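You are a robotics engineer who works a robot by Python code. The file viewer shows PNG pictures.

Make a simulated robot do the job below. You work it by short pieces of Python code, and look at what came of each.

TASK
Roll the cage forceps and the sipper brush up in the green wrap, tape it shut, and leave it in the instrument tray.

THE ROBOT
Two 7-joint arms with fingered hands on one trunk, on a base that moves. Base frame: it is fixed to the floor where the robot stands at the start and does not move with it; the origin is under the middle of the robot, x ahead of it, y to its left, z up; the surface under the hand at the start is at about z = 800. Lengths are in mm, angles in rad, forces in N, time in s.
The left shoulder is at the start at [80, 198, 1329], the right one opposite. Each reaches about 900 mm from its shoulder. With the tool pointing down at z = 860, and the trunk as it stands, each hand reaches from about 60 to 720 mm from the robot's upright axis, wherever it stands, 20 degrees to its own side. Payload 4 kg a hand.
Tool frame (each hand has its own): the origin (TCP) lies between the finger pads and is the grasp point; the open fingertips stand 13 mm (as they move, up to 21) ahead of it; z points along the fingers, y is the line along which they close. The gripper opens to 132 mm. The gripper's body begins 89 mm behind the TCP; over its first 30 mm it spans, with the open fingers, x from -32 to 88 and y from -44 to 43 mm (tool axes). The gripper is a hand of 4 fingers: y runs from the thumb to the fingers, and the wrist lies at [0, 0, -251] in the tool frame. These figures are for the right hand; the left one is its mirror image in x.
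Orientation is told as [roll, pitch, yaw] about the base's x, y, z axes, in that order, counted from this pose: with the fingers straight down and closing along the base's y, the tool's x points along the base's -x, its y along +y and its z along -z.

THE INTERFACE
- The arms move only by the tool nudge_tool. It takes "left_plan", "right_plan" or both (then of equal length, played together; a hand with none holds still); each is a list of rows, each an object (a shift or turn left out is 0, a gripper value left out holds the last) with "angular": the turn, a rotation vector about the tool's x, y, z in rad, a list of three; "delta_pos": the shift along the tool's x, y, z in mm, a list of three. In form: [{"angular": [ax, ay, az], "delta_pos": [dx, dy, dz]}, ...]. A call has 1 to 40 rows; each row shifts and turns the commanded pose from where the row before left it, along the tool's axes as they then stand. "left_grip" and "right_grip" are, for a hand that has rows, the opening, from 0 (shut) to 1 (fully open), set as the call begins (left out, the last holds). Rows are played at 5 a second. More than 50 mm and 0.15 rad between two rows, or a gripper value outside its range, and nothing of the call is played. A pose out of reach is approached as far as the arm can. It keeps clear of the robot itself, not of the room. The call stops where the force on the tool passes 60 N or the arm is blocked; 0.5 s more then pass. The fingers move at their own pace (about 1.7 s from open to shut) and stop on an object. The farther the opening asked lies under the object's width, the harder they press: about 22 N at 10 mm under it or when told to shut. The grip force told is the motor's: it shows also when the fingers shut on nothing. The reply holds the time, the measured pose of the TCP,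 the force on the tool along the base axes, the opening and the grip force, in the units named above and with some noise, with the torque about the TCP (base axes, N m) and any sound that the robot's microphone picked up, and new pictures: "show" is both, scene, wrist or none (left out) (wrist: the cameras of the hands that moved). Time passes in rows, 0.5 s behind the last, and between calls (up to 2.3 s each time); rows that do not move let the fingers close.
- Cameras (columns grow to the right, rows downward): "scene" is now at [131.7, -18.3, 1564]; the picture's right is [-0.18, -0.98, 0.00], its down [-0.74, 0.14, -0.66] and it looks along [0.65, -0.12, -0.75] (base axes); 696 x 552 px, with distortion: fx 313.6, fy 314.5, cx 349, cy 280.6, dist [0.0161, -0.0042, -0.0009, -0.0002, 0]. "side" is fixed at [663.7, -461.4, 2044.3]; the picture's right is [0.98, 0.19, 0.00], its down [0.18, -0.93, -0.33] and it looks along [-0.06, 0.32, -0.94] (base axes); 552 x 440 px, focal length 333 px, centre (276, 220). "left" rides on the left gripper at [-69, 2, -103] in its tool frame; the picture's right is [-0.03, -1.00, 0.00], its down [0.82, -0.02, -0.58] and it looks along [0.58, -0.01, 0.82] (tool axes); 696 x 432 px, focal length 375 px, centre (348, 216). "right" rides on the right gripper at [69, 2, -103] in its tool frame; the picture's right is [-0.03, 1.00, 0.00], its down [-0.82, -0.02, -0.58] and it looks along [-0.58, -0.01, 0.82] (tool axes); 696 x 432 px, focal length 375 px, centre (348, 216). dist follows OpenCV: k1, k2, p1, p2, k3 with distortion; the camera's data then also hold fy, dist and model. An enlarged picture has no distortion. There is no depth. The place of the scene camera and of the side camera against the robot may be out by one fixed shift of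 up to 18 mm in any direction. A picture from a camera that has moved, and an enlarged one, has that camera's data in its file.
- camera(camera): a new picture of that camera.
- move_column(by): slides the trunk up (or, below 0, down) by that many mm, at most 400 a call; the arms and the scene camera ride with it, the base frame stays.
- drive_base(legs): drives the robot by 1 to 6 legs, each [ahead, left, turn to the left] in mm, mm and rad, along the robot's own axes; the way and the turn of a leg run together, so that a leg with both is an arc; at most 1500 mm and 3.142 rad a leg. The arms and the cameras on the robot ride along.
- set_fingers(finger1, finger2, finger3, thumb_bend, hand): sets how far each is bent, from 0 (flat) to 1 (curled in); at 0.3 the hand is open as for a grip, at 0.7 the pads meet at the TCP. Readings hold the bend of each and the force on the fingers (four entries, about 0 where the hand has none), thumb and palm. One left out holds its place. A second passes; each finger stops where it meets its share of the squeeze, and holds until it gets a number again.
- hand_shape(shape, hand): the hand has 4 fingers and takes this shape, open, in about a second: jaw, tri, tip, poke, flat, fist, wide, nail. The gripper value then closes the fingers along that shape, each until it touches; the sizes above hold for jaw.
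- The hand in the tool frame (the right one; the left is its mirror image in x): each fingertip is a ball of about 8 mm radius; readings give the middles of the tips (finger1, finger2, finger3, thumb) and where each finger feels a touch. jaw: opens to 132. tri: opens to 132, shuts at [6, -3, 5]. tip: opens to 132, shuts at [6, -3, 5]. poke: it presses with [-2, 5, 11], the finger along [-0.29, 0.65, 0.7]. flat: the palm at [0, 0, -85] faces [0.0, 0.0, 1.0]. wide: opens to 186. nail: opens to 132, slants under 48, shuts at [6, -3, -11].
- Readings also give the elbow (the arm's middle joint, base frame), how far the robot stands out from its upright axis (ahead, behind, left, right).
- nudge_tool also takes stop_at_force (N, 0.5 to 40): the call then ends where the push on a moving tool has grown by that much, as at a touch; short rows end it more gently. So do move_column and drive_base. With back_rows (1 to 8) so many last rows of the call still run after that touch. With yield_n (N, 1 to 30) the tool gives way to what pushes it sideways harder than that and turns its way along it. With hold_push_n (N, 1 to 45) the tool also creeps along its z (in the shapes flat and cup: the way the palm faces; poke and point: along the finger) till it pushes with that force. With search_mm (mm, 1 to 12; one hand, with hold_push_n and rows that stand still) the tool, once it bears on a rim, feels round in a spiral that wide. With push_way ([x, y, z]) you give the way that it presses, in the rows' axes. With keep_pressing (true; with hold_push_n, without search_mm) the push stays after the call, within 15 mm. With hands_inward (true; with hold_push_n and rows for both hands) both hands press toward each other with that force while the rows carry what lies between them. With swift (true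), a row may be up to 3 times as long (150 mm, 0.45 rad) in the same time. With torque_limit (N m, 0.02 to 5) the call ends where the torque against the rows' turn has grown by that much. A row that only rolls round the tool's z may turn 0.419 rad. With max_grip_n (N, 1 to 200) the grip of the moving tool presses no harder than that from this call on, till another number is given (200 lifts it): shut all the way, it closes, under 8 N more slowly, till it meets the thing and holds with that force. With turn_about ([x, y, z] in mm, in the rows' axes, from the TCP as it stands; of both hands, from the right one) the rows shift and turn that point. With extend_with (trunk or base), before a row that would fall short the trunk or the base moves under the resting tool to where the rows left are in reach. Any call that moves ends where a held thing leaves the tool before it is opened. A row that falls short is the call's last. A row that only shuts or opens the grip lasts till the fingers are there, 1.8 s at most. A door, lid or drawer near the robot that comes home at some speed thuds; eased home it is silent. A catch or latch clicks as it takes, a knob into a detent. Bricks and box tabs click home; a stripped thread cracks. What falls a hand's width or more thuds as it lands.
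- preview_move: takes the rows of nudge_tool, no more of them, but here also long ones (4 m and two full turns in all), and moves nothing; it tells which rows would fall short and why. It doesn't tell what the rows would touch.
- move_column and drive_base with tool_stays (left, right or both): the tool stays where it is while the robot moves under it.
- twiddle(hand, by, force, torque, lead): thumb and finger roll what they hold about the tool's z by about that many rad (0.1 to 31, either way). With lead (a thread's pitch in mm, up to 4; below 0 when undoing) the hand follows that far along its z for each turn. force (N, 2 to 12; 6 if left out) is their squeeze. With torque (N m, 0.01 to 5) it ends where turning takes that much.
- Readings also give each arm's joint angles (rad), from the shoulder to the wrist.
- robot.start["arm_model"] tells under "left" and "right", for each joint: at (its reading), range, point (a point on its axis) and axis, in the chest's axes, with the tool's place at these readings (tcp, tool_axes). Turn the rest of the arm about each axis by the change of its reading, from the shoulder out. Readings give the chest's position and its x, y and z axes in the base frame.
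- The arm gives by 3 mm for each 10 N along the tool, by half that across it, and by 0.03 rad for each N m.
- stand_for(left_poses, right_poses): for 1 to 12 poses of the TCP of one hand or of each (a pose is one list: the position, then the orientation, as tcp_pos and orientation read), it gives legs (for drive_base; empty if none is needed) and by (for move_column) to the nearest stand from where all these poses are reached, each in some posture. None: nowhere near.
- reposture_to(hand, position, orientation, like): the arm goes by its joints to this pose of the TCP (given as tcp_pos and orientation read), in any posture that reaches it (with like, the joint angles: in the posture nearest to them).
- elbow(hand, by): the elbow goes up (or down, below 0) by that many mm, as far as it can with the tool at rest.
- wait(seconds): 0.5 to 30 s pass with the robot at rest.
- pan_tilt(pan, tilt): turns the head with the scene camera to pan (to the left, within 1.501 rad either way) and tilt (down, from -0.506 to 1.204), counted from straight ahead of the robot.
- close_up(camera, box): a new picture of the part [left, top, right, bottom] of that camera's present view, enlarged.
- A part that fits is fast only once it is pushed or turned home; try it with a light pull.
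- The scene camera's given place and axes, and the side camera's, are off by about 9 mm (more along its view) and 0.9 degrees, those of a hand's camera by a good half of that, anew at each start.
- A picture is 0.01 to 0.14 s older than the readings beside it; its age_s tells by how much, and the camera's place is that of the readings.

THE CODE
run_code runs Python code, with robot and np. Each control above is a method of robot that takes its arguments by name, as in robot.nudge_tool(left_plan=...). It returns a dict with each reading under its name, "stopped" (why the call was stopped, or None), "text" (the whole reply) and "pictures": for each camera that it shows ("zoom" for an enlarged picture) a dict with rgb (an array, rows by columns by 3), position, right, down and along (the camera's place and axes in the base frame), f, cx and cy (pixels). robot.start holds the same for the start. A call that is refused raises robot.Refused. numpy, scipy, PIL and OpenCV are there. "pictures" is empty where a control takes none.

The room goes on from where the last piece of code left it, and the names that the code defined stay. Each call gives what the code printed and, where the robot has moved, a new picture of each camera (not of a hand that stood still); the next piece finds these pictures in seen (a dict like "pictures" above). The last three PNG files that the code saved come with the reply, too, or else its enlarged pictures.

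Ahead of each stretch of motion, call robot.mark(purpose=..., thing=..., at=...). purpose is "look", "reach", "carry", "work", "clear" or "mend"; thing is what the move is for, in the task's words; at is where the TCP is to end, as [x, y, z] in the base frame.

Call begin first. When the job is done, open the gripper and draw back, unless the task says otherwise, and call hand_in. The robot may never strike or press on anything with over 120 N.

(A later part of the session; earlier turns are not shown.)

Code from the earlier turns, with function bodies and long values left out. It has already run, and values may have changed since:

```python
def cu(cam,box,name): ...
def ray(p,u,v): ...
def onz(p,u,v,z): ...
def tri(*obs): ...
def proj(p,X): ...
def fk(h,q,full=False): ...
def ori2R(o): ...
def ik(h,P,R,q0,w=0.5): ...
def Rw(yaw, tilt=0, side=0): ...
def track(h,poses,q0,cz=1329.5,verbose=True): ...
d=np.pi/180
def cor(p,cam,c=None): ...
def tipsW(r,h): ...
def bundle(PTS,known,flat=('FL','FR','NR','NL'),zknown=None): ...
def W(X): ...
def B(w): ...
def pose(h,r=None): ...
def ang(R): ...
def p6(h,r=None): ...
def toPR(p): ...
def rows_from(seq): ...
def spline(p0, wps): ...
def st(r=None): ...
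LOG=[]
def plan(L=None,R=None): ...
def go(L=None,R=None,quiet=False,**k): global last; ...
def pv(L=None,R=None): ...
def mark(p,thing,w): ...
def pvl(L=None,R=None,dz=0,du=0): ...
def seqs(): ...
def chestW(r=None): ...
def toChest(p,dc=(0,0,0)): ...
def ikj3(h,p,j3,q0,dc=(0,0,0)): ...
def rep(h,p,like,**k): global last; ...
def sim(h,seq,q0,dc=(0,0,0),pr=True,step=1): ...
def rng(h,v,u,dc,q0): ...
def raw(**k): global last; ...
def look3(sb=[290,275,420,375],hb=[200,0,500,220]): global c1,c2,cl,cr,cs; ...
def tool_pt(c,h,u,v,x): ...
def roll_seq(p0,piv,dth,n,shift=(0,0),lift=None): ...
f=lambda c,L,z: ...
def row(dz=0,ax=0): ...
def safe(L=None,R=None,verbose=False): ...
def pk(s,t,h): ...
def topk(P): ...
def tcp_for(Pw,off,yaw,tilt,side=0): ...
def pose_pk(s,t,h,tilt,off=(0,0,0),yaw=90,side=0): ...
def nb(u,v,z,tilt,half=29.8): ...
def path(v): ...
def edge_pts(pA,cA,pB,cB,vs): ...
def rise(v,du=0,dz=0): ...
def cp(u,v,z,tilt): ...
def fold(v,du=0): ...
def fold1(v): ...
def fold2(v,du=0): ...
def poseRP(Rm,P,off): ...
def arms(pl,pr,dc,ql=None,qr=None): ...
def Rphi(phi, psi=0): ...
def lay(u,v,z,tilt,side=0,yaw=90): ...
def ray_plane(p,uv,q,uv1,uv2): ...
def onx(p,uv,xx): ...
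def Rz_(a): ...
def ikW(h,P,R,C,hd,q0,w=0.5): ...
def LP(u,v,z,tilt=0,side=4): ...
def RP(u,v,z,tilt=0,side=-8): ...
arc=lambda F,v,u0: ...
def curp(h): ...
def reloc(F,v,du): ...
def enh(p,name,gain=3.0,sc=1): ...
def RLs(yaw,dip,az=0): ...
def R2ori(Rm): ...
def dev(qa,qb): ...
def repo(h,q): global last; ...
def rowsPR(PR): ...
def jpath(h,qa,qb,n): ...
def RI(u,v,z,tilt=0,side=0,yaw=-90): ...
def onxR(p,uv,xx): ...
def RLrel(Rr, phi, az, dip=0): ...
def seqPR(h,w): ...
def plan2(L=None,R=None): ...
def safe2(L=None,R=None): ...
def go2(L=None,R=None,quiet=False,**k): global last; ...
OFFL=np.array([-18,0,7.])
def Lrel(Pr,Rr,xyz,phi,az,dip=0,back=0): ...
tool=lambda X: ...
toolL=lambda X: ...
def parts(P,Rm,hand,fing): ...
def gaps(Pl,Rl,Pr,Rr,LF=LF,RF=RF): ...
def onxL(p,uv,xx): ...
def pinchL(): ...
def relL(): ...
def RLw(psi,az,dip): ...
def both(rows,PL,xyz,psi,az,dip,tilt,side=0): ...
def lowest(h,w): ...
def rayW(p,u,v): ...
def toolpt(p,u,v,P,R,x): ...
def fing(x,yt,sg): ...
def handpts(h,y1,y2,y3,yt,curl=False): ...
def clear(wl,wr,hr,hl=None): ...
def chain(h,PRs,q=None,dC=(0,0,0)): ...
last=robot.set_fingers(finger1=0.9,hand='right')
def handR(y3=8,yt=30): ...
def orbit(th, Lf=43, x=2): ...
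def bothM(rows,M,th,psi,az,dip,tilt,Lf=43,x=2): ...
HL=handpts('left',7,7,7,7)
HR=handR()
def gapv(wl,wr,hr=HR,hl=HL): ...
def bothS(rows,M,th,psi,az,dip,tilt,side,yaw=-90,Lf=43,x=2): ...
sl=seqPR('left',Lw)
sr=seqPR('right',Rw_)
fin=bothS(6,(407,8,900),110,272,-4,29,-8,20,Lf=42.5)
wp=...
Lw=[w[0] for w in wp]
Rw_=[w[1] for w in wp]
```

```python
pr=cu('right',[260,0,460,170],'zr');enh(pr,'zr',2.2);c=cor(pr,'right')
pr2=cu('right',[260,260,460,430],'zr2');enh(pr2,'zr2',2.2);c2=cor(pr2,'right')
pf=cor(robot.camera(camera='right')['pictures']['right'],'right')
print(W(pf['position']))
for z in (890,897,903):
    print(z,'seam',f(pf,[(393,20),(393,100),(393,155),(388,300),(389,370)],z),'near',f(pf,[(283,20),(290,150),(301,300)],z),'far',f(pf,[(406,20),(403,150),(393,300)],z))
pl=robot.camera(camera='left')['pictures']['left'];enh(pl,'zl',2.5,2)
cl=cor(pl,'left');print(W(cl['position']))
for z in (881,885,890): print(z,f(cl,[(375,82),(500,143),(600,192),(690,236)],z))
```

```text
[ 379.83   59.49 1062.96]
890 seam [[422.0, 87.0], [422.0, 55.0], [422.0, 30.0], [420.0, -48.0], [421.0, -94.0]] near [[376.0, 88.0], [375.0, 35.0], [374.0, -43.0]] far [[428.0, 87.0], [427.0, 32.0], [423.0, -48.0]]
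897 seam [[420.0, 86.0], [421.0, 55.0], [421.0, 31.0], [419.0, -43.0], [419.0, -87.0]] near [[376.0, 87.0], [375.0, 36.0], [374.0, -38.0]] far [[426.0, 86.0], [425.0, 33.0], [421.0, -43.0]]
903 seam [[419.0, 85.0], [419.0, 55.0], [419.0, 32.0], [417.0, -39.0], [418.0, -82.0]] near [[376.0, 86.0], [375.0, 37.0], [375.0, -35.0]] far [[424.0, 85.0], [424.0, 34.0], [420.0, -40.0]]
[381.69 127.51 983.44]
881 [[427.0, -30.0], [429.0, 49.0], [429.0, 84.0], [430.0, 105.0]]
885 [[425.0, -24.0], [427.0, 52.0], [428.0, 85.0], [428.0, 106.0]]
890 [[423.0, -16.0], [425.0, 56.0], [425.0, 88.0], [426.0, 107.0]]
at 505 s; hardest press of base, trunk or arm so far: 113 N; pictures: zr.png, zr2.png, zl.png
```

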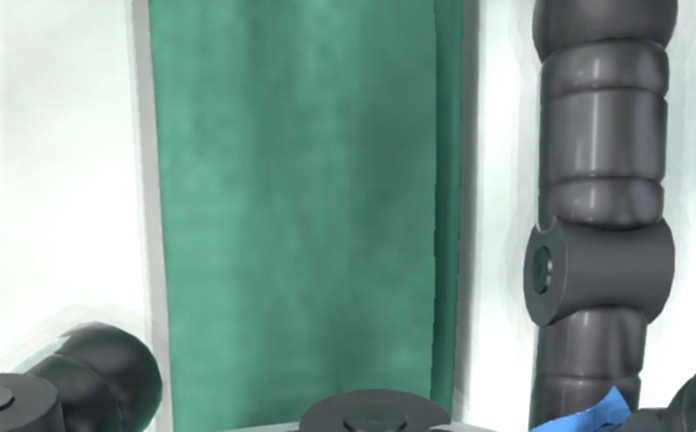

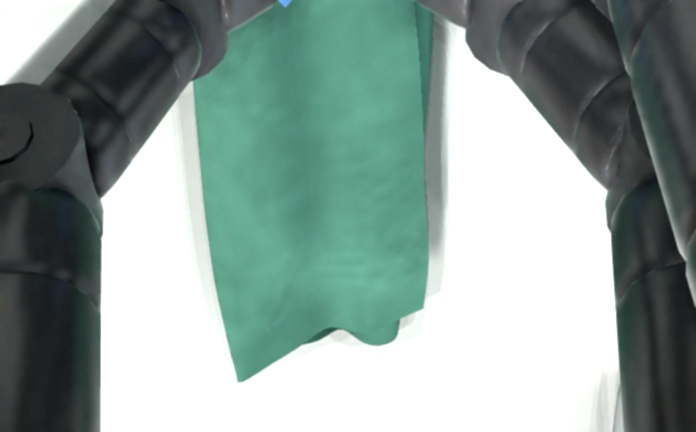

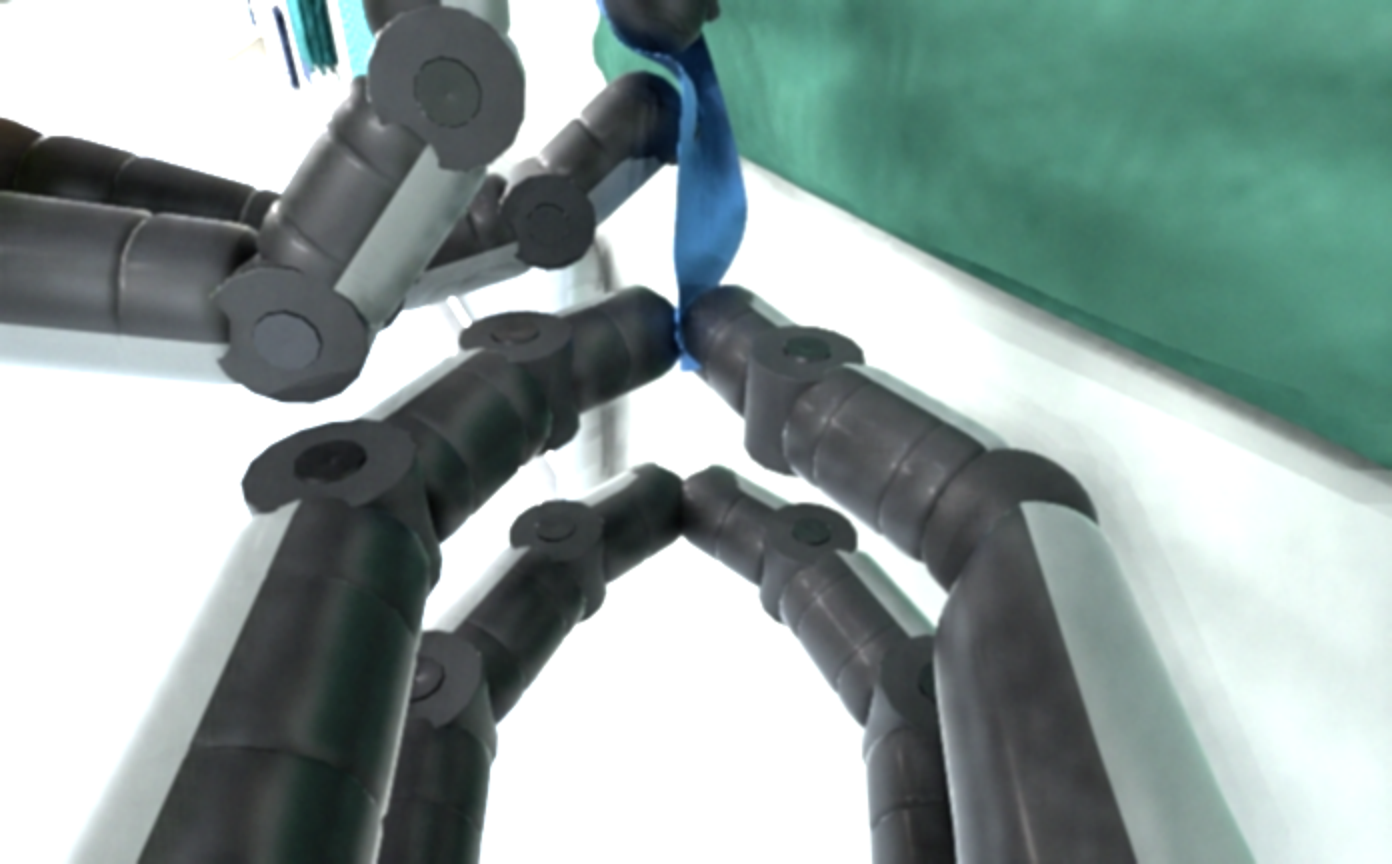

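```python
def gapv(wl,wr,hr=HR,hl=HL):
    A=wl[1]+hl[1]@wl[2].T;Bp=wr[1]+hr[1]@wr[2].T
    D=np.linalg.norm(A[:,None]-Bp[None],axis=2)-hl[2][:,None]-hr[2][None]
    th=np.linspace(0,np.pi,25);E=np.c_[401+26*np.cos(th),885+12*np.sin(th)]
    dr=(np.linalg.norm(A[:,None,[0,2]]-E[None],axis=2).min(1)-hl[2]).min()
    return D.min(),(A[:,2]-hl[2]).min(),dr
Pl,Rl=pose('left');Pr,Rr=pose('right');print('now',gapv((0,Pl,Rl),(0,Pr,Rr)))
for tilt,side in ((-8,18),(0,20),(0,24),(3,24),(6,24)):
  best=[]
  for th in (100,110,120,130):
      for psi in (255,262,270,278):
        for az in (-10,-5):
          for dip in (26,32,38):
            a,b=bothS(1,(411,8,897),th,psi,az,dip,tilt,side,Lf=42)
            g,lo,dr=gapv(a,b);dirn=180+th-tilt
            best.append((round(min(g-4,lo-885,dr-1),1),th,psi,dirn,az,dip,round(g,1),round(lo),round(dr,1),(a[1]+a[2]@OFFL).round().tolist()))
  best.sort(reverse=True);q,e=chain('right',[(b[1],b[2])]);print('tilt',tilt,'side',side,q,round(e,1))
  for x in best[:4]: print('  ',[float(y) if not isinstance(y,list) else y for y in x])
```

```text
now (np.float64(12.784278179067243), np.float64(912.3164315400376), np.float64(25.163291640617594))
tilt -8 side 18 [-0.34 -0.18  0.4   1.71  2.69  2.08  2.82] 0.0
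   [2.3, 100.0, 278.0, 288.0, -10.0, 32.0, 6.4, 887.0, 9.4, [439.0, 29.0, 904.0]]
   [2.2, 110.0, 270.0, 298.0, -5.0, 26.0, 6.2, 887.0, 6.1, [437.0, 27.0, 908.0]]
   [1.8, 110.0, 278.0, 298.0, -10.0, 26.0, 5.8, 888.0, 9.5, [437.0, 27.0, 908.0]]
   [1.4, 110.0, 262.0, 298.0, -5.0, 32.0, 5.4, 887.0, 6.3, [437.0, 27.0, 908.0]]
tilt 0 side 20 [-0.29 -0.1   0.42  1.59  2.68  2.25  2.72] 0.0
   [0.2, 110.0, 278.0, 290.0, -10.0, 26.0, 4.2, 885.0, 9.0, [438.0, 27.0, 905.0]]
   [-0.9, 110.0, 278.0, 290.0, -5.0, 26.0, 3.1, 885.0, 7.7, [438.0, 27.0, 905.0]]
   [-0.9, 110.0, 270.0, 290.0, -5.0, 26.0, 4.4, 884.0, 5.4, [438.0, 27.0, 905.0]]
   [-0.9, 100.0, 278.0, 280.0, -5.0, 32.0, 3.2, 884.0, 8.0, [440.0, 28.0, 901.0]]
tilt 0 side 24 [-0.25 -0.11  0.4   1.6   2.77  2.21  2.71] 0.0
   [1.6, 110.0, 278.0, 290.0, -10.0, 26.0, 6.2, 887.0, 9.6, [438.0, 26.0, 906.0]]
   [1.4, 110.0, 278.0, 290.0, -5.0, 26.0, 5.4, 887.0, 8.2, [438.0, 26.0, 906.0]]
   [0.5, 100.0, 278.0, 280.0, -5.0, 32.0, 5.8, 886.0, 8.6, [440.0, 28.0, 902.0]]
   [0.5, 100.0, 278.0, 280.0, -10.0, 32.0, 6.8, 885.0, 8.9, [440.0, 28.0, 902.0]]
tilt 3 side 24 [-0.24 -0.07  0.41  1.55  2.75  2.28  2.68] 0.0
   [0.2, 110.0, 278.0, 287.0, -5.0, 26.0, 4.5, 885.0, 8.0, [439.0, 26.0, 905.0]]
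   [0.2, 110.0, 278.0, 287.0, -10.0, 26.0, 5.4, 885.0, 9.3, [439.0, 26.0, 905.0]]
   [-1.0, 110.0, 270.0, 287.0, -10.0, 32.0, 3.0, 885.0, 8.5, [439.0, 26.0, 905.0]]
   [-1.0, 100.0, 278.0, 277.0, -5.0, 32.0, 4.9, 884.0, 8.2, [440.0, 28.0, 900.0]]
tilt 6 side 24 [-0.23 -0.04  0.41  1.5   2.72  2.34  2.66] 0.0
   [-1.2, 110.0, 278.0, 284.0, -5.0, 26.0, 3.7, 884.0, 7.7, [439.0, 26.0, 903.0]]
   [-1.3, 110.0, 278.0, 284.0, -10.0, 26.0, 4.5, 884.0, 8.9, [439.0, 26.0, 903.0]]
   [-2.0, 110.0, 270.0, 284.0, -10.0, 32.0, 2.0, 884.0, 8.0, [439.0, 26.0, 903.0]]
   [-2.5, 120.0, 270.0, 294.0, -10.0, 26.0, 1.5, 885.0, 7.4, [438.0, 25.0, 907.0]]
at 505 s; hardest press of base, trunk or arm so far: 113 N; pictures: none, as the robot has not moved
```

```python
wp=[bothS(6,(410.5,8,912),102,274,-7,27,0,22,Lf=42),bothS(9,(410.5,8,897),109,277,-8,27,0,22,Lf=42)]
Lw=[w[0] for w in wp];Rw_=[w[1] for w in wp]
print([np.round(gapv(*w),1) for w in wp])
if safe2(Lw,Rw_):
    mark('work','tape',Rw_[-1][1]);go2(Lw,Rw_,show='both',stop_at_force=3)
    print(relL(),last['right_bend'],last['right_fingertips'],last['left_fingertips'])
    pl=cu('left',[220,0,520,260],'zl');enh(pl,'zl',2.2)
    pr=cu('right',[220,100,520,320],'zr');enh(pr,'zr',2.2)
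    ps=cu('side',[270,170,350,240],'zs');enh(ps,'zs',1.8)
```

```text
[array([  7.8, 898.2,  15.3]), array([  4.8, 886.1,   8.2])]
left err 0.0 J3y 199 [ 0.06  0.27  0.11  1.1   1.8  -2.11 -1.07]
right err 0.0 J3y 202 [-0.27 -0.11  0.41  1.6   2.72  2.23  2.72]
t 508.6 stopped stopped in row 13 (right hand): the force on the tool changed by as much as was asked (hand on the other arm); the commanded pose now lies on the row's line, as far along as the tool got
l [456.61  29.89 912.4  161.55  15.1  -62.53] F [-0.75  0.11 -0.5 ] w 0.0 g 5.6 ff [0.0, 0.0, 0.0, 0.0, 0.0, 0.0]
   tips [[437.3, 24.8, 916.2], [472.7, 18.6, 914.7], [474.1, 25.4, 904.7], [437.7, 29.5, 901.9]] tz 6.2
r [402.81  23.36 914.4  -90.03   0.1   21.94] F [-0.48 -0.54  1.1 ] w 19.1 g 0.0 ff [0.1, 0.1, 0.0, 0.0, 0.0, 0.0]
   tips [[384.9, 30.2, 945.2], [410.6, 8.4, 902.8], [394.9, 8.6, 902.3], [371.1, 42.1, 915.7]] tz -2.3
["left joints allow a turn about the tool's z of: [1.92, -4.189]", "right joints allow a turn about the tool's z of: [0.175, -5.76]", 'hardest press of base, trunk or arm so far: 113 N', 'stops so far: 6', "stopped in row 13 (right hand): the force on the tool changed by as much as was asked (hand on the other arm); the commanded pose now lies on the row's line, as far along as the tool got"]
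[ 0.7  35.16  6.2 ] [0.9, 0.7, 0.7, 0.56] [[17.8, -18.0, -26.0], [-18.2, 7.8, 5.2], [-18.2, -7.9, 5.7], [17.8, -31.7, 5.8]] [[-18.3, 7.3, 5.1], [17.6, 5.6, 7.1], [17.8, -6.4, 5.3], [-18.9, -7.6, 7.3]]
at 509 s; hardest press of base, trunk or arm so far: 113 N; pictures: scene, right, left, side, zl.png, zr.png, zs.png
```

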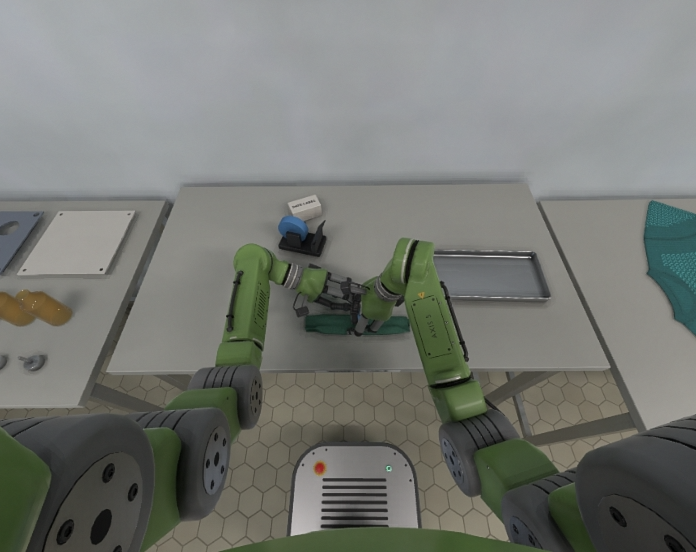

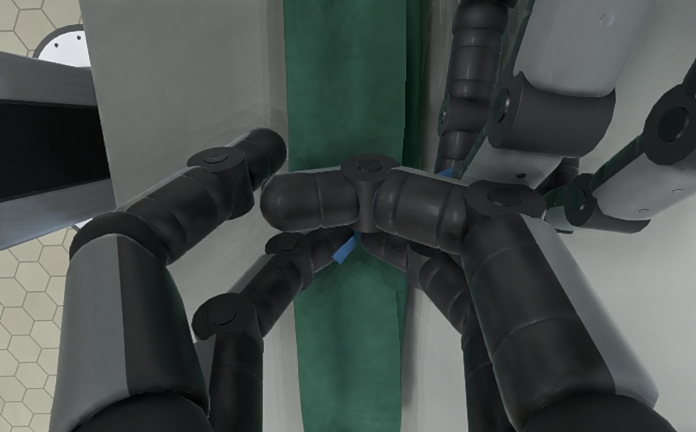

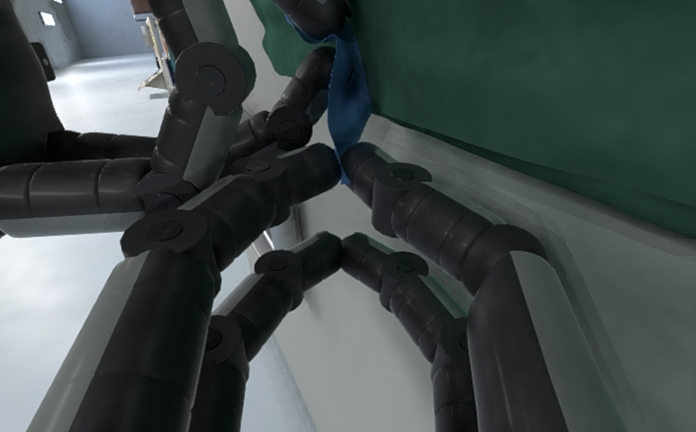

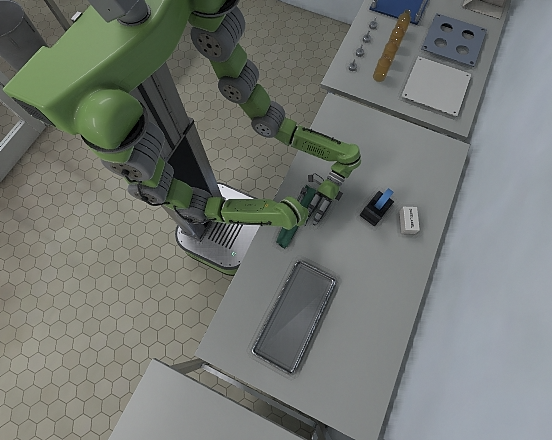

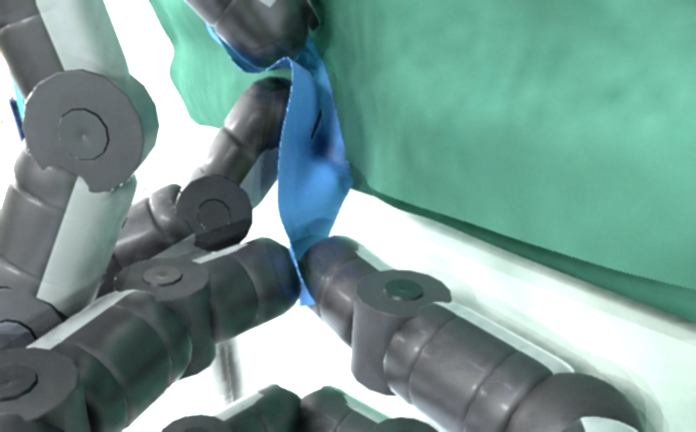

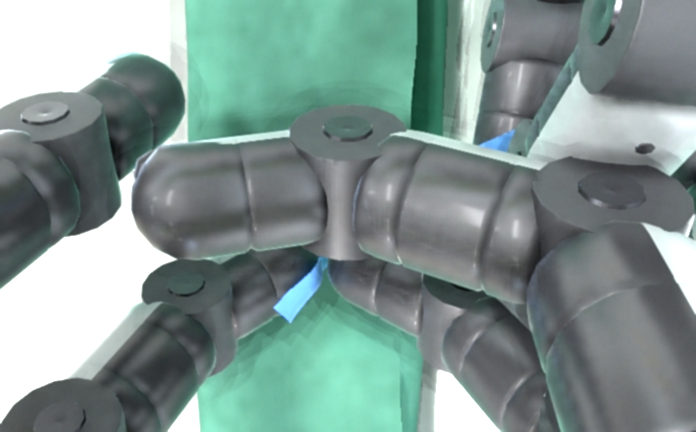

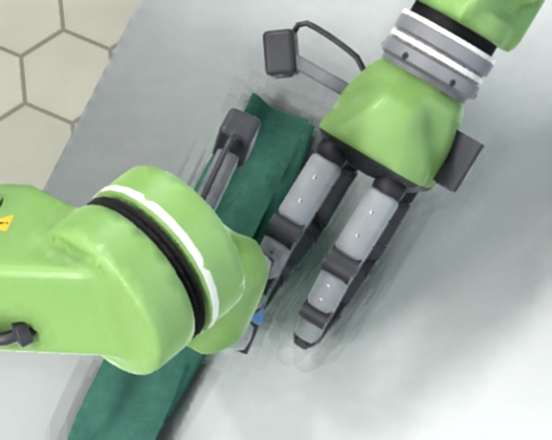

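```python
pl=cu('left',[290,10,430,150],'zl');enh(pl,'zl',3.0,2)
cl=cor(pl,'left')
for nm,p in (('M',(410.6,8.4,902.8)),('Mbot',(410.6,8.4,894.3)),('seam0',(420.5,0,892)),('seam20',(420.5,20,892)),('seam-20',(420,-20,892)),('apex0',(426,0,886)),('PL',pinchL())): print(nm,proj(cl,B(np.array(p,float)))*2)
pr=cu('right',[380,100,560,240],'zr');enh(pr,'zr',2.5)
print(gapv((0,)+pose('left'),(0,)+pose('right')),clear((0,)+pose('left'),(0,)+pose('right'),HR))
print([l for l in last['text'].split('\n') if 'touch' in l])
```

```text
M [450.18 410.93]
Mbot [588.76 390.69]
seam0 [575.2  541.26]
seam20 [731.52 597.73]
seam-20 [449.53 488.58]
apex0 [666.5  615.09]
PL [527.85 999.39]
(np.float64(5.643403120192662), np.float64(889.6655069756456), np.float64(9.62367992869444)) gap 5.6 L:f11 R:f11  lowL 890 th1
['left_touch: [[-20.9, 34.5, -16.2], -, -, -]', 'right_touch: [[23.0, 33.0, -29.6], -, -, -]']
at 509 s; hardest press of base, trunk or arm so far: 113 N; pictures: zl.png, zr.png
```

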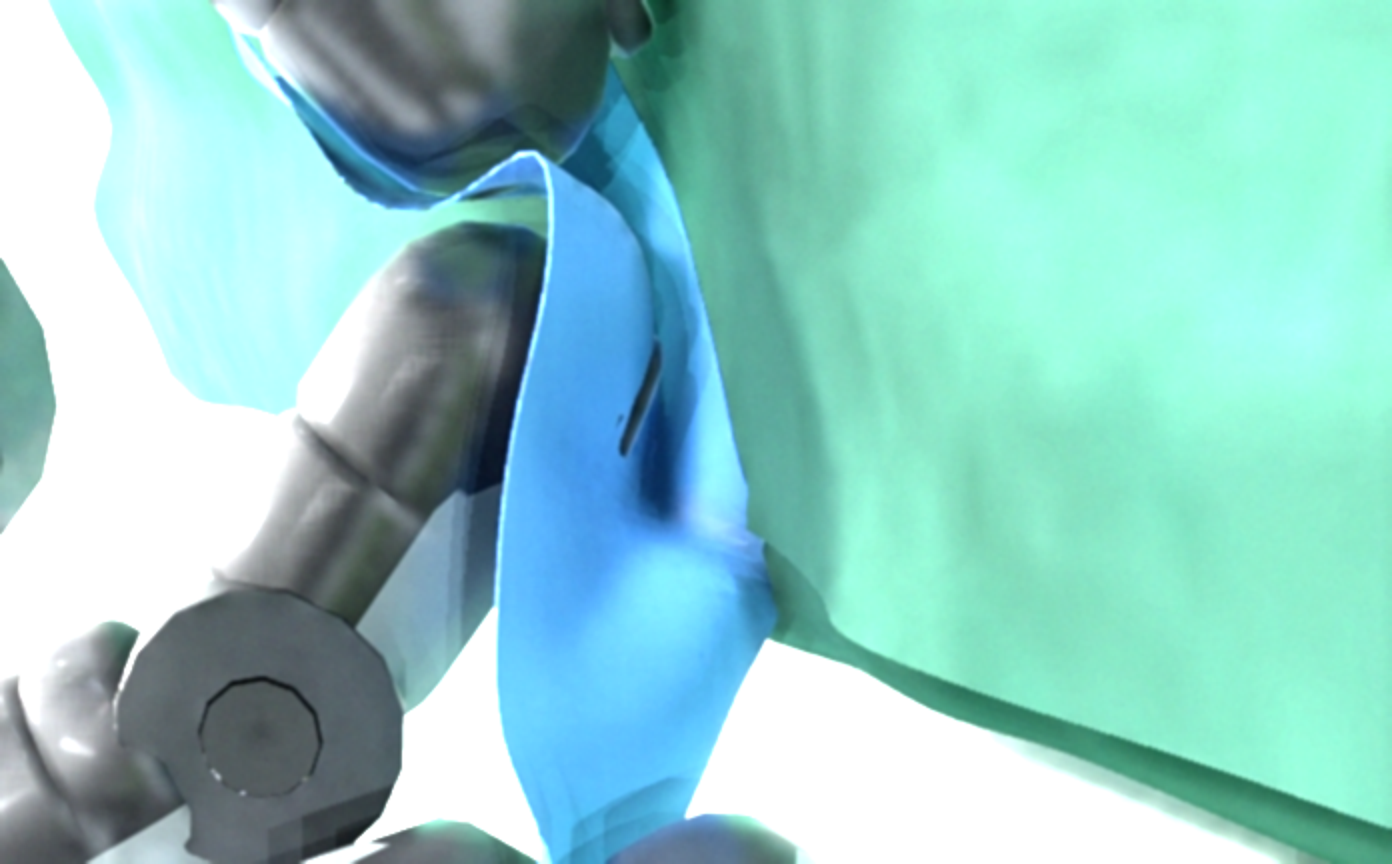

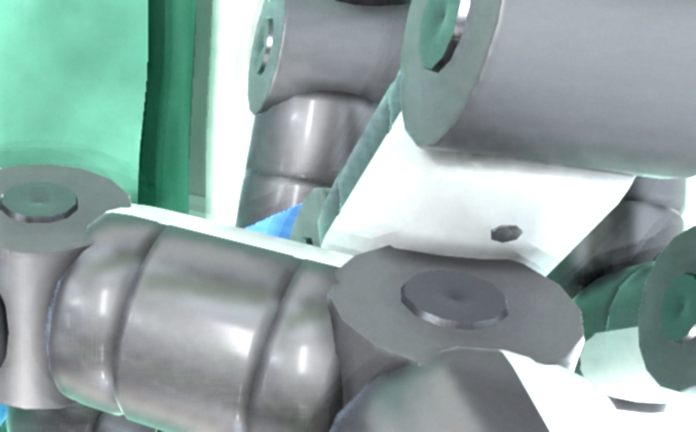

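```python
wp=[bothS(3,(408.5,8,908),101,272,-8,26,-1,22,Lf=42),bothS(6,(395,8,909),100,271,-8,26,-1,22,Lf=42)]
Lw=[w[0] for w in wp];Rw_=[w[1] for w in wp]
print([np.round(gapv(*w),1) for w in wp])
if safe2(Lw,Rw_):
    mark('work','tape',Rw_[-1][1]);go2(Lw,Rw_,show='both',stop_at_force=5)
    print(relL(),last['right_bend'],last['right_fingertips'],last['left_fingertips'])
    pl=cu('left',[260,0,480,200],'zl');enh(pl,'zl',2.8,2)
    pr=robot.camera(camera='right')['pictures']['right'];enh(pr,'zr',2.2,2)
```

```text
[array([  9.7, 892.8,  10.6]), array([ 10.3, 892.9,   2.9])]
left err 0.0 J3y 200 [ 0.07  0.19  0.16  1.16  1.84 -2.15 -0.93]
right err 0.0 J3y 202 [-0.28 -0.17  0.44  1.68  2.7   2.27  2.72]
t 511.2 stopped None
l [441.36  33.66 916.8  164.01  16.52 -62.51] F [-1.95  0.73  0.1 ] w 0.0 g 5.4 ff [0.1, 0.1, 0.1, 0.0, 0.0, 0.0]
   tips [[422.4, 28.2, 921.8], [457.8, 22.6, 918.0], [458.4, 29.5, 908.0], [421.8, 33.0, 907.5]] tz 6.2
r [383.69  24.14 922.4  -89.97  -0.73  22.  ] F [ 0.66 -0.55  0.3 ] w 19.3 g 0.0 ff [0.1, 0.0, 0.0, 0.0, 0.0, 0.0]
   tips [[365.3, 30.9, 952.9], [392.4, 9.2, 911.0], [376.0, 9.4, 910.2], [352.0, 42.8, 923.3]] tz -2.3
["left joints allow a turn about the tool's z of: [2.094, -4.363]", "right joints allow a turn about the tool's z of: [0.175, -5.76]", 'hardest press of base, trunk or arm so far: 113 N', 'stops so far: 6']
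[ 1.98 38.81  9.97] [0.9, 0.69, 0.7, 0.56] [[17.8, -18.0, -26.0], [-18.2, 8.6, 5.1], [-18.2, -7.9, 5.7], [17.8, -31.7, 5.8]] [[-18.3, 7.3, 5.1], [17.6, 5.6, 7.1], [17.8, -6.4, 5.3], [-18.9, -7.6, 7.3]]
at 511 s; hardest press of base, trunk or arm so far: 113 N; pictures: scene, right, left, side, zl.png, zr.png
```

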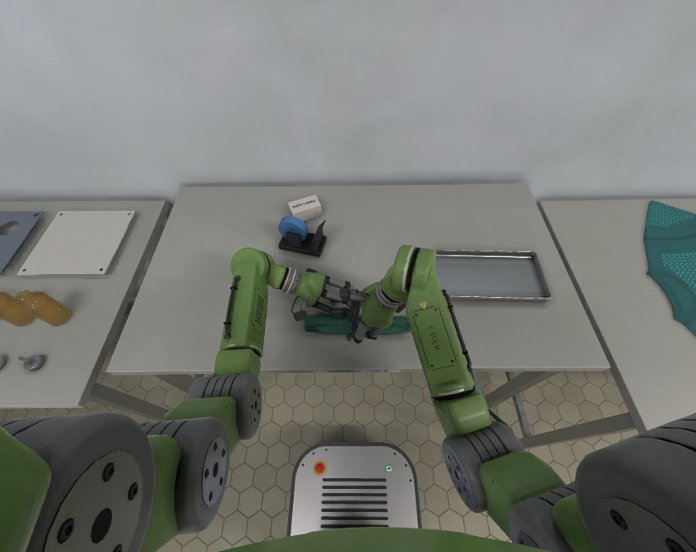

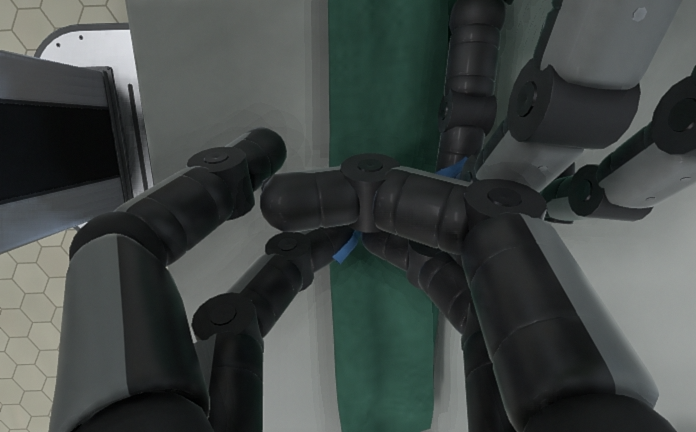

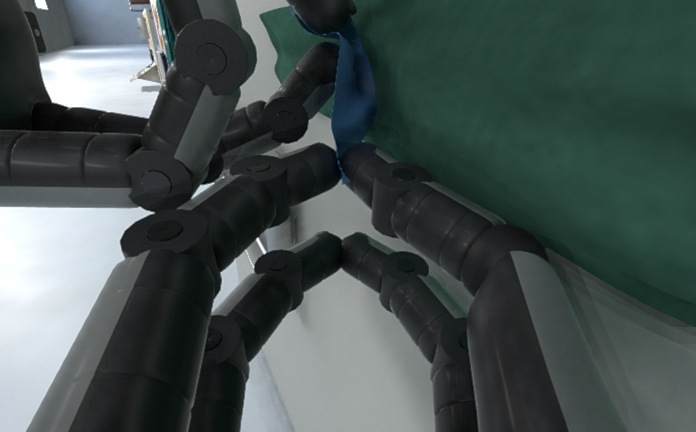

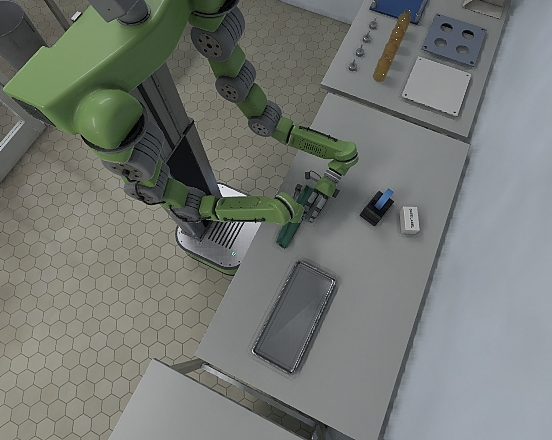

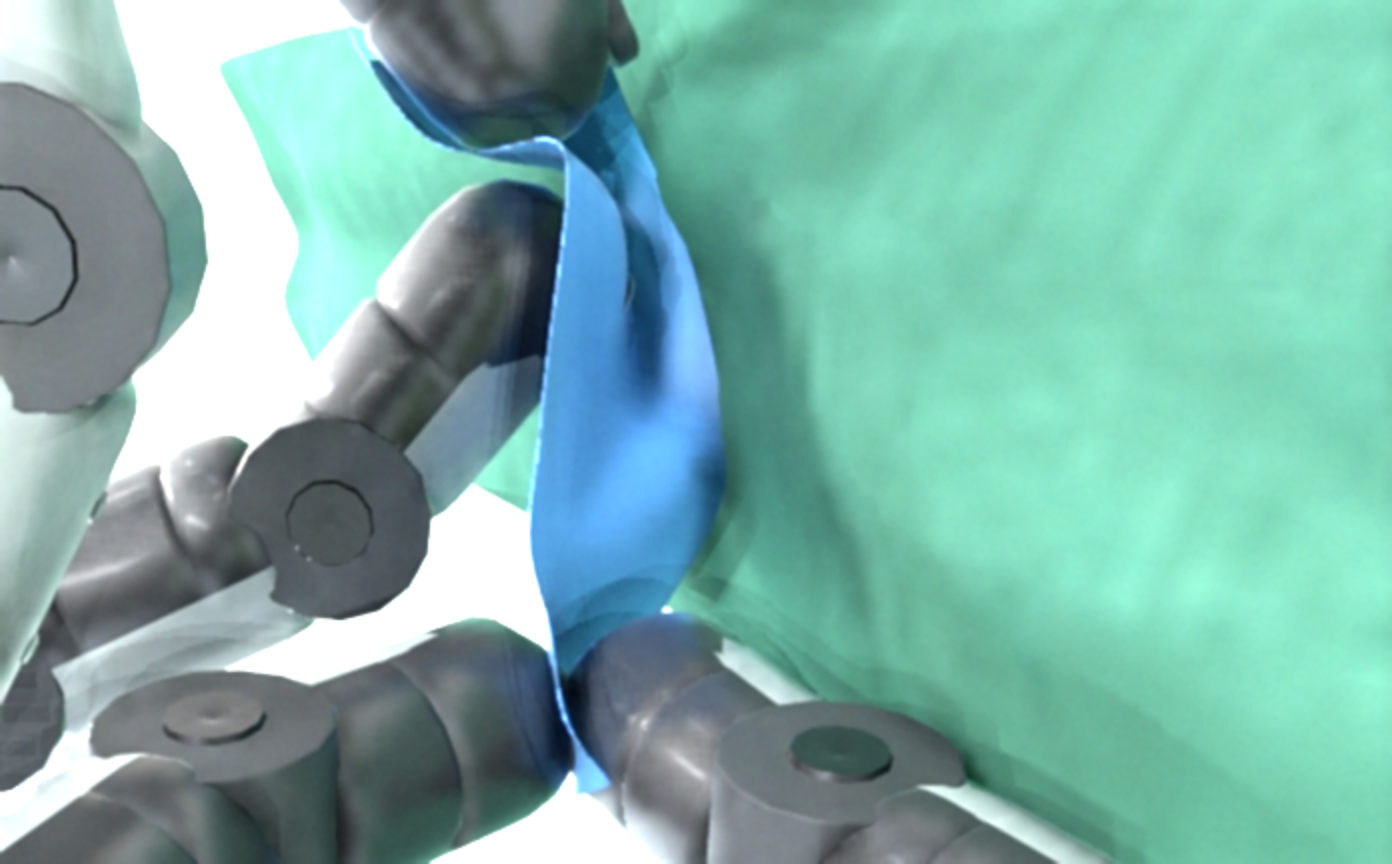

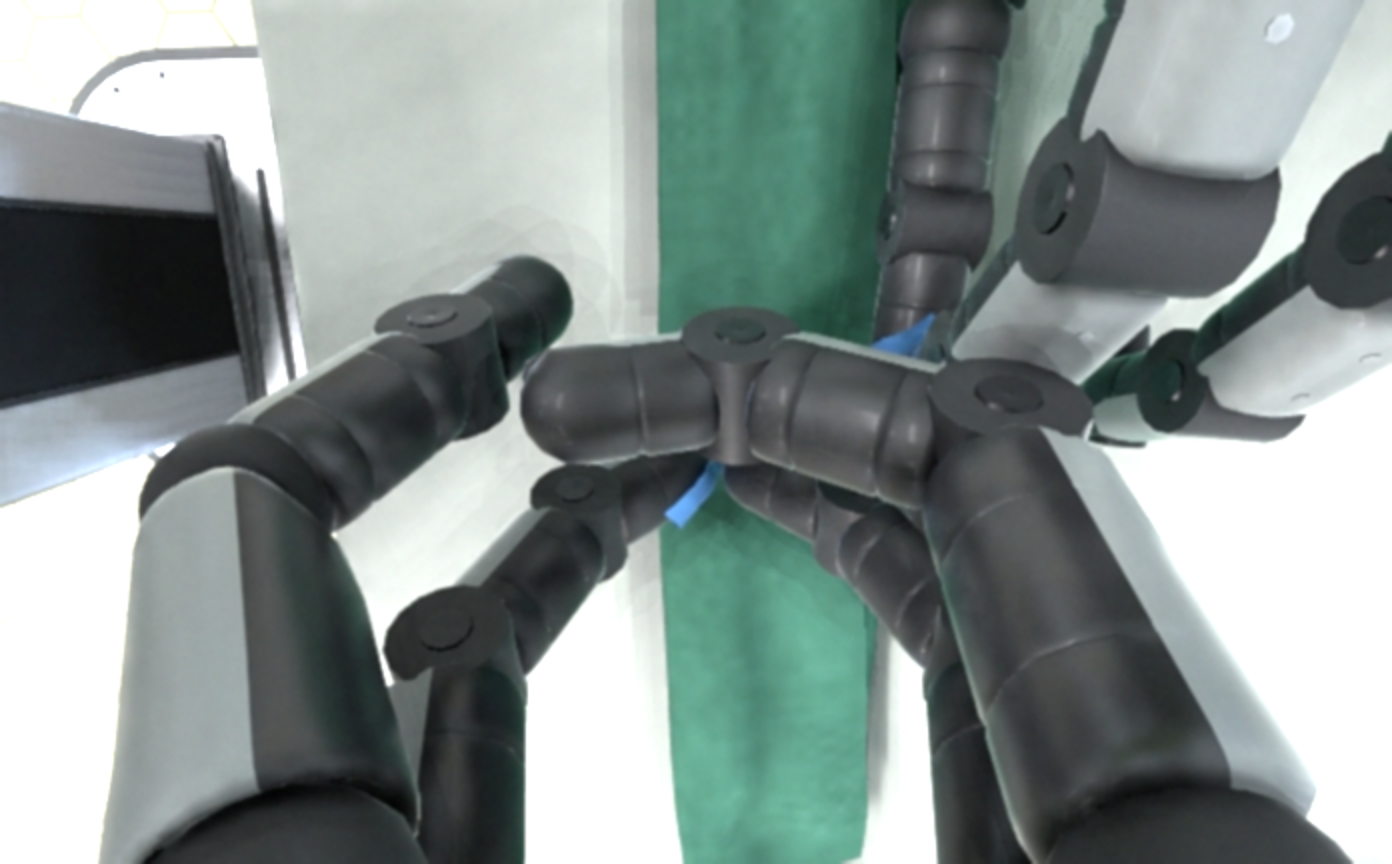

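```python
wp=[bothS(3,(400,8,913),100,271,-8,27,-1,22,Lf=41.5),bothS(5,(410.5,8,907),100,271,-8,29,-1,22,Lf=41.5)]
Lw=[w[0] for w in wp];Rw_=[w[1] for w in wp]
print([np.round(gapv(*w),1) for w in wp])
if safe2(Lw,Rw_):
    mark('work','tape',Rw_[-1][1]);go2(Lw,Rw_,quiet=True,stop_at_force=5)
    last=robot.set_fingers(finger2=0.74,finger3=0.74,hand='right');LOG.append(last);st()
    print(relL(),last['right_bend'],last['right_fingertips'],last['left_fingertips'],last['right_touch'],last['left_touch'])
    pl=cu('left',[260,0,480,200],'zl');enh(pl,'zl',2.8,2)
    pr=robot.camera(camera='right')['pictures']['right'];enh(pr,'zr',2.2,2)
```

```text
[array([  9.5, 897.2,   8.8]), array([  8.4, 892.1,  11.4])]
left err 0.0 J3y 200 [ 0.05  0.24  0.15  1.13  1.78 -2.12 -0.92]
right err 0.0 J3y 203 [-0.27 -0.12  0.43  1.63  2.71  2.25  2.71]
t 514.9 stopped None
l [457.93  33.13 914.5  167.73  13.26 -60.  ] F [-0.84 -0.74 -0.9 ] w 0.0 g 5.4 ff [0.0, 0.0, 0.0, 0.0, 0.0, 0.1]
   tips [[439.1, 27.1, 919.2], [474.5, 22.4, 915.1], [475.1, 29.8, 905.5], [438.4, 32.5, 905.2]] tz 6.2
r [402.51  22.55 917.1  -90.12  -1.43  21.95] F [ 0.35 -0.53  0.3 ] w 19.4 g 0.0 ff [0.1, 0.1, 0.1, 0.1, 0.0, 0.1]
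   tips [[383.8, 29.4, 947.4], [411.5, 8.0, 906.2], [394.2, 7.8, 905.8], [370.8, 41.3, 917.6]] tz -2.6
['hardest press of base, trunk or arm so far: 113 N', 'stops so far: 6']
[ 3.76 36.6   8.07] [0.9, 0.7, 0.7, 0.56] [[17.8, -18.0, -26.0], [-17.7, 8.8, 4.9], [-17.9, -8.5, 4.8], [17.8, -31.7, 5.8]] [[-18.3, 7.3, 5.1], [17.6, 5.6, 7.1], [17.8, -6.4, 5.3], [-18.9, -7.6, 7.3]] [[22.5, 36.2, -31.9], None, None, None] [[-20.9, 36.4, -17.3], None, None, None]
at 515 s; hardest press of base, trunk or arm so far: 113 N; pictures: scene, right, left, side, zl.png, zr.png
```

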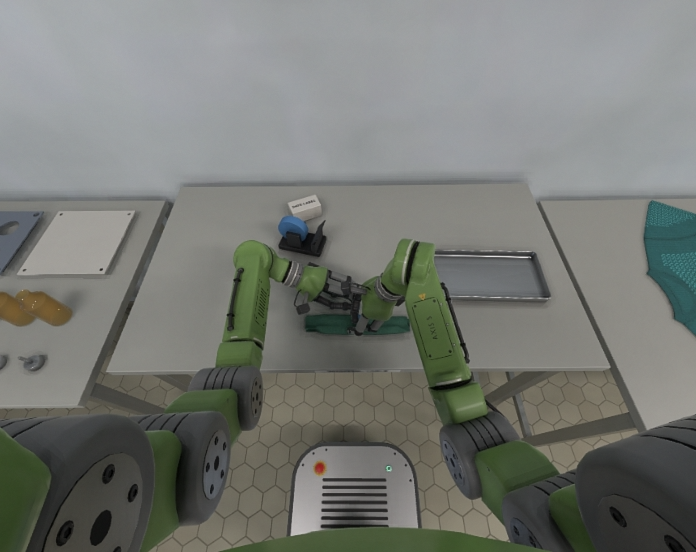

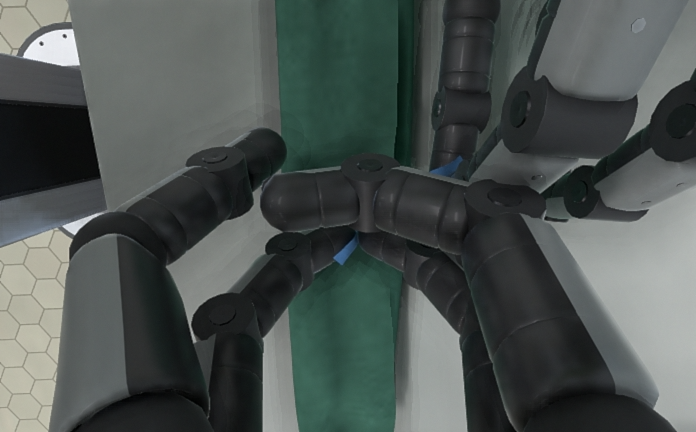

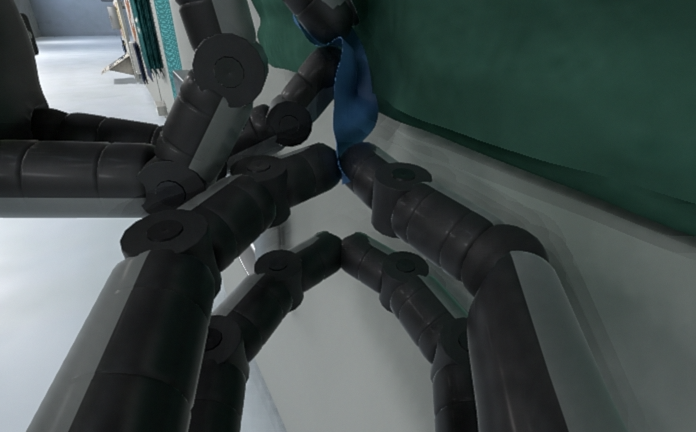

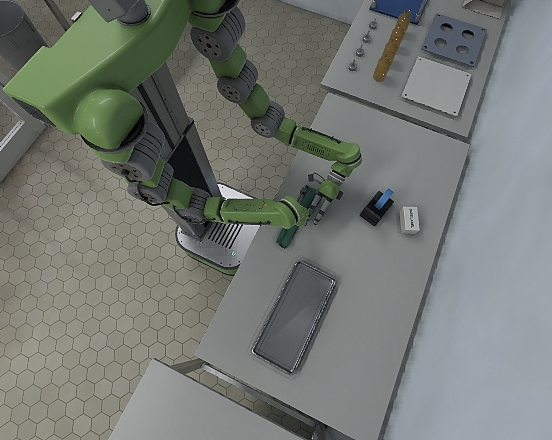

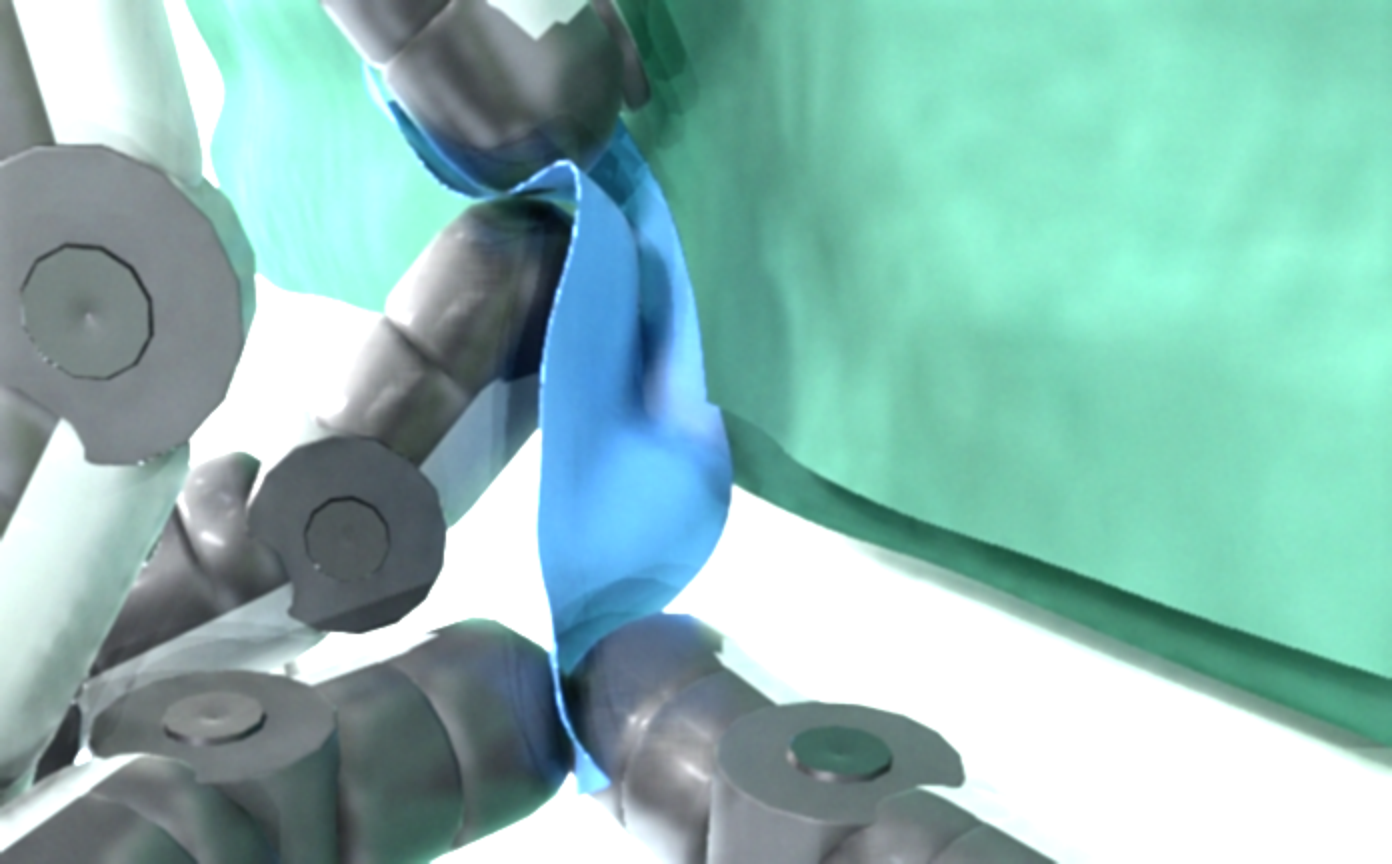

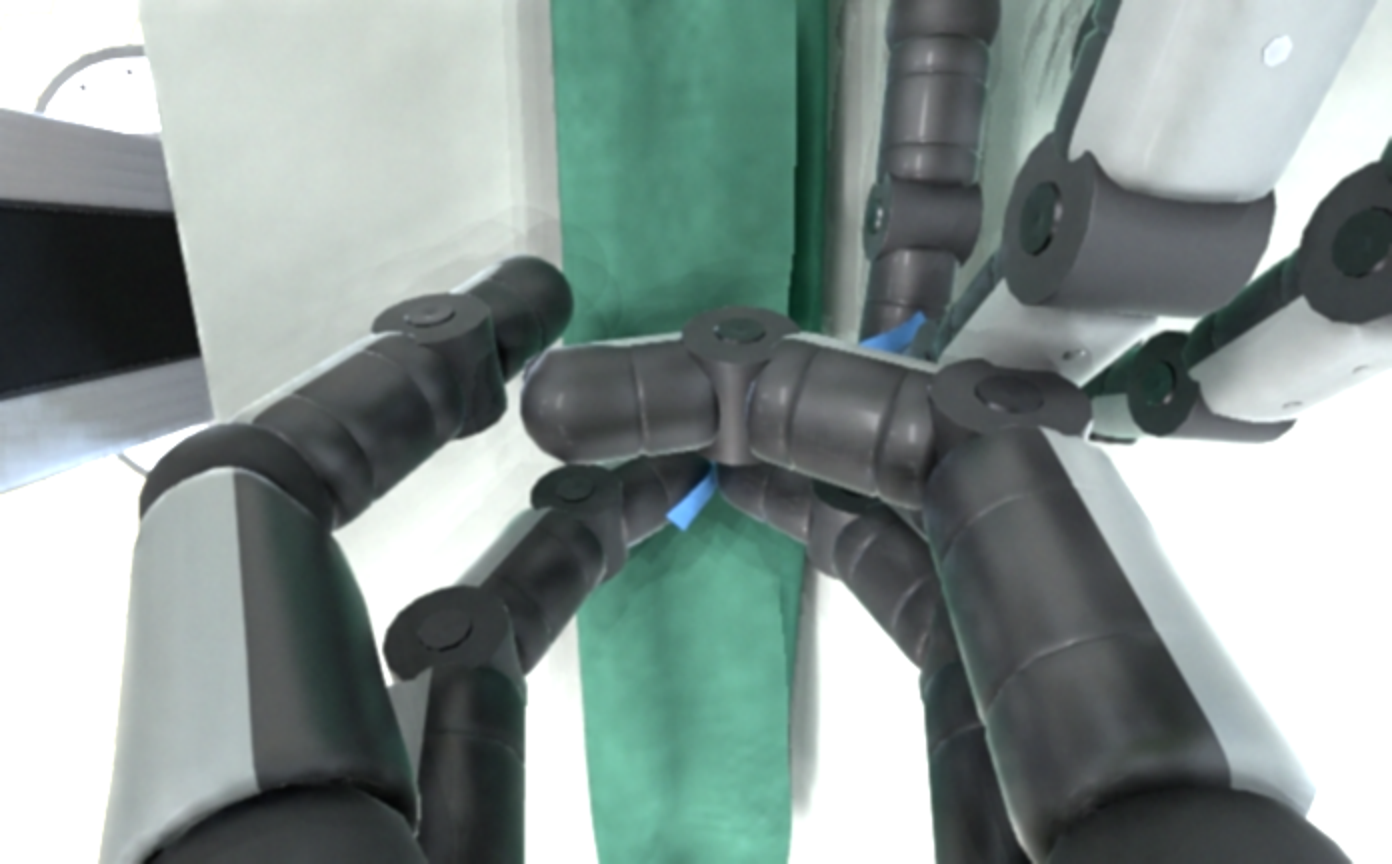

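```python
Pl,Rl=pose('left')
Lw=[(3,Pl+np.array([1.5,0.5,-2.5]),Rl),(8,Pl+np.array([11,4,-2.5]),Rl)]
if safe2(Lw,None):
    mark('clear','tape',Lw[-1][1]);go2(Lw,None,left_grip=0.06,stop_at_force=4,show='wrist')
    print(relL(),last['right_bend'],last['right_fingertips'],last['left_fingertips'],last['right_touch'],last['left_touch'])
    pl=cu('left',[260,0,480,200],'zl');enh(pl,'zl',2.8,2)
    pr=robot.camera(camera='right')['pictures']['right'];enh(pr,'zr',2.2,2)
    ps=cu('side',[280,180,340,230],'zs');enh(ps,'zs',1.8)
```

```text
left err 0.0 J3y 200 [ 0.06  0.28  0.14  1.08  1.77 -2.11 -0.95]
t 517.6 stopped None
l [469.22  36.61 911.2  167.49  13.59 -60.02] F [ 0.34  0.29 -0.1 ] w 9.1 g 0.0 ff [0.0, 0.1, 0.0, 0.1, 0.0, 0.1]
   tips [[451.3, 28.4, 920.0], [486.5, 23.6, 918.6], [486.7, 36.3, 897.4], [451.4, 40.0, 899.0]] tz 5.1
r [402.6   22.58 916.9  -90.11  -1.26  21.89] F [ 0.48  0.13 -0.1 ] w 19.4 g 0.0 ff [0.0, 0.1, 0.0, 0.0, 0.1, 0.0]
   tips [[384.0, 29.4, 947.3], [411.6, 8.0, 905.9], [394.3, 7.8, 905.6], [370.9, 41.3, 917.5]] tz -2.6
["left joints allow a turn about the tool's z of: [2.094, -4.189]", 'hardest press of base, trunk or arm so far: 113 N', 'stops so far: 6']
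Traceback (most recent call last):
  File "code255", line 5, in <module>
    print(relL(),last['right_bend'],last['right_fingertips'],last['left_fingertips'],last['right_touch'],last['left_touch'])
                                                                                     ~~~~^^^^^^^^^^^^^^^
KeyError: 'right_touch'
at 518 s; hardest press of base, trunk or arm so far: 113 N; pictures: scene, left, side
```

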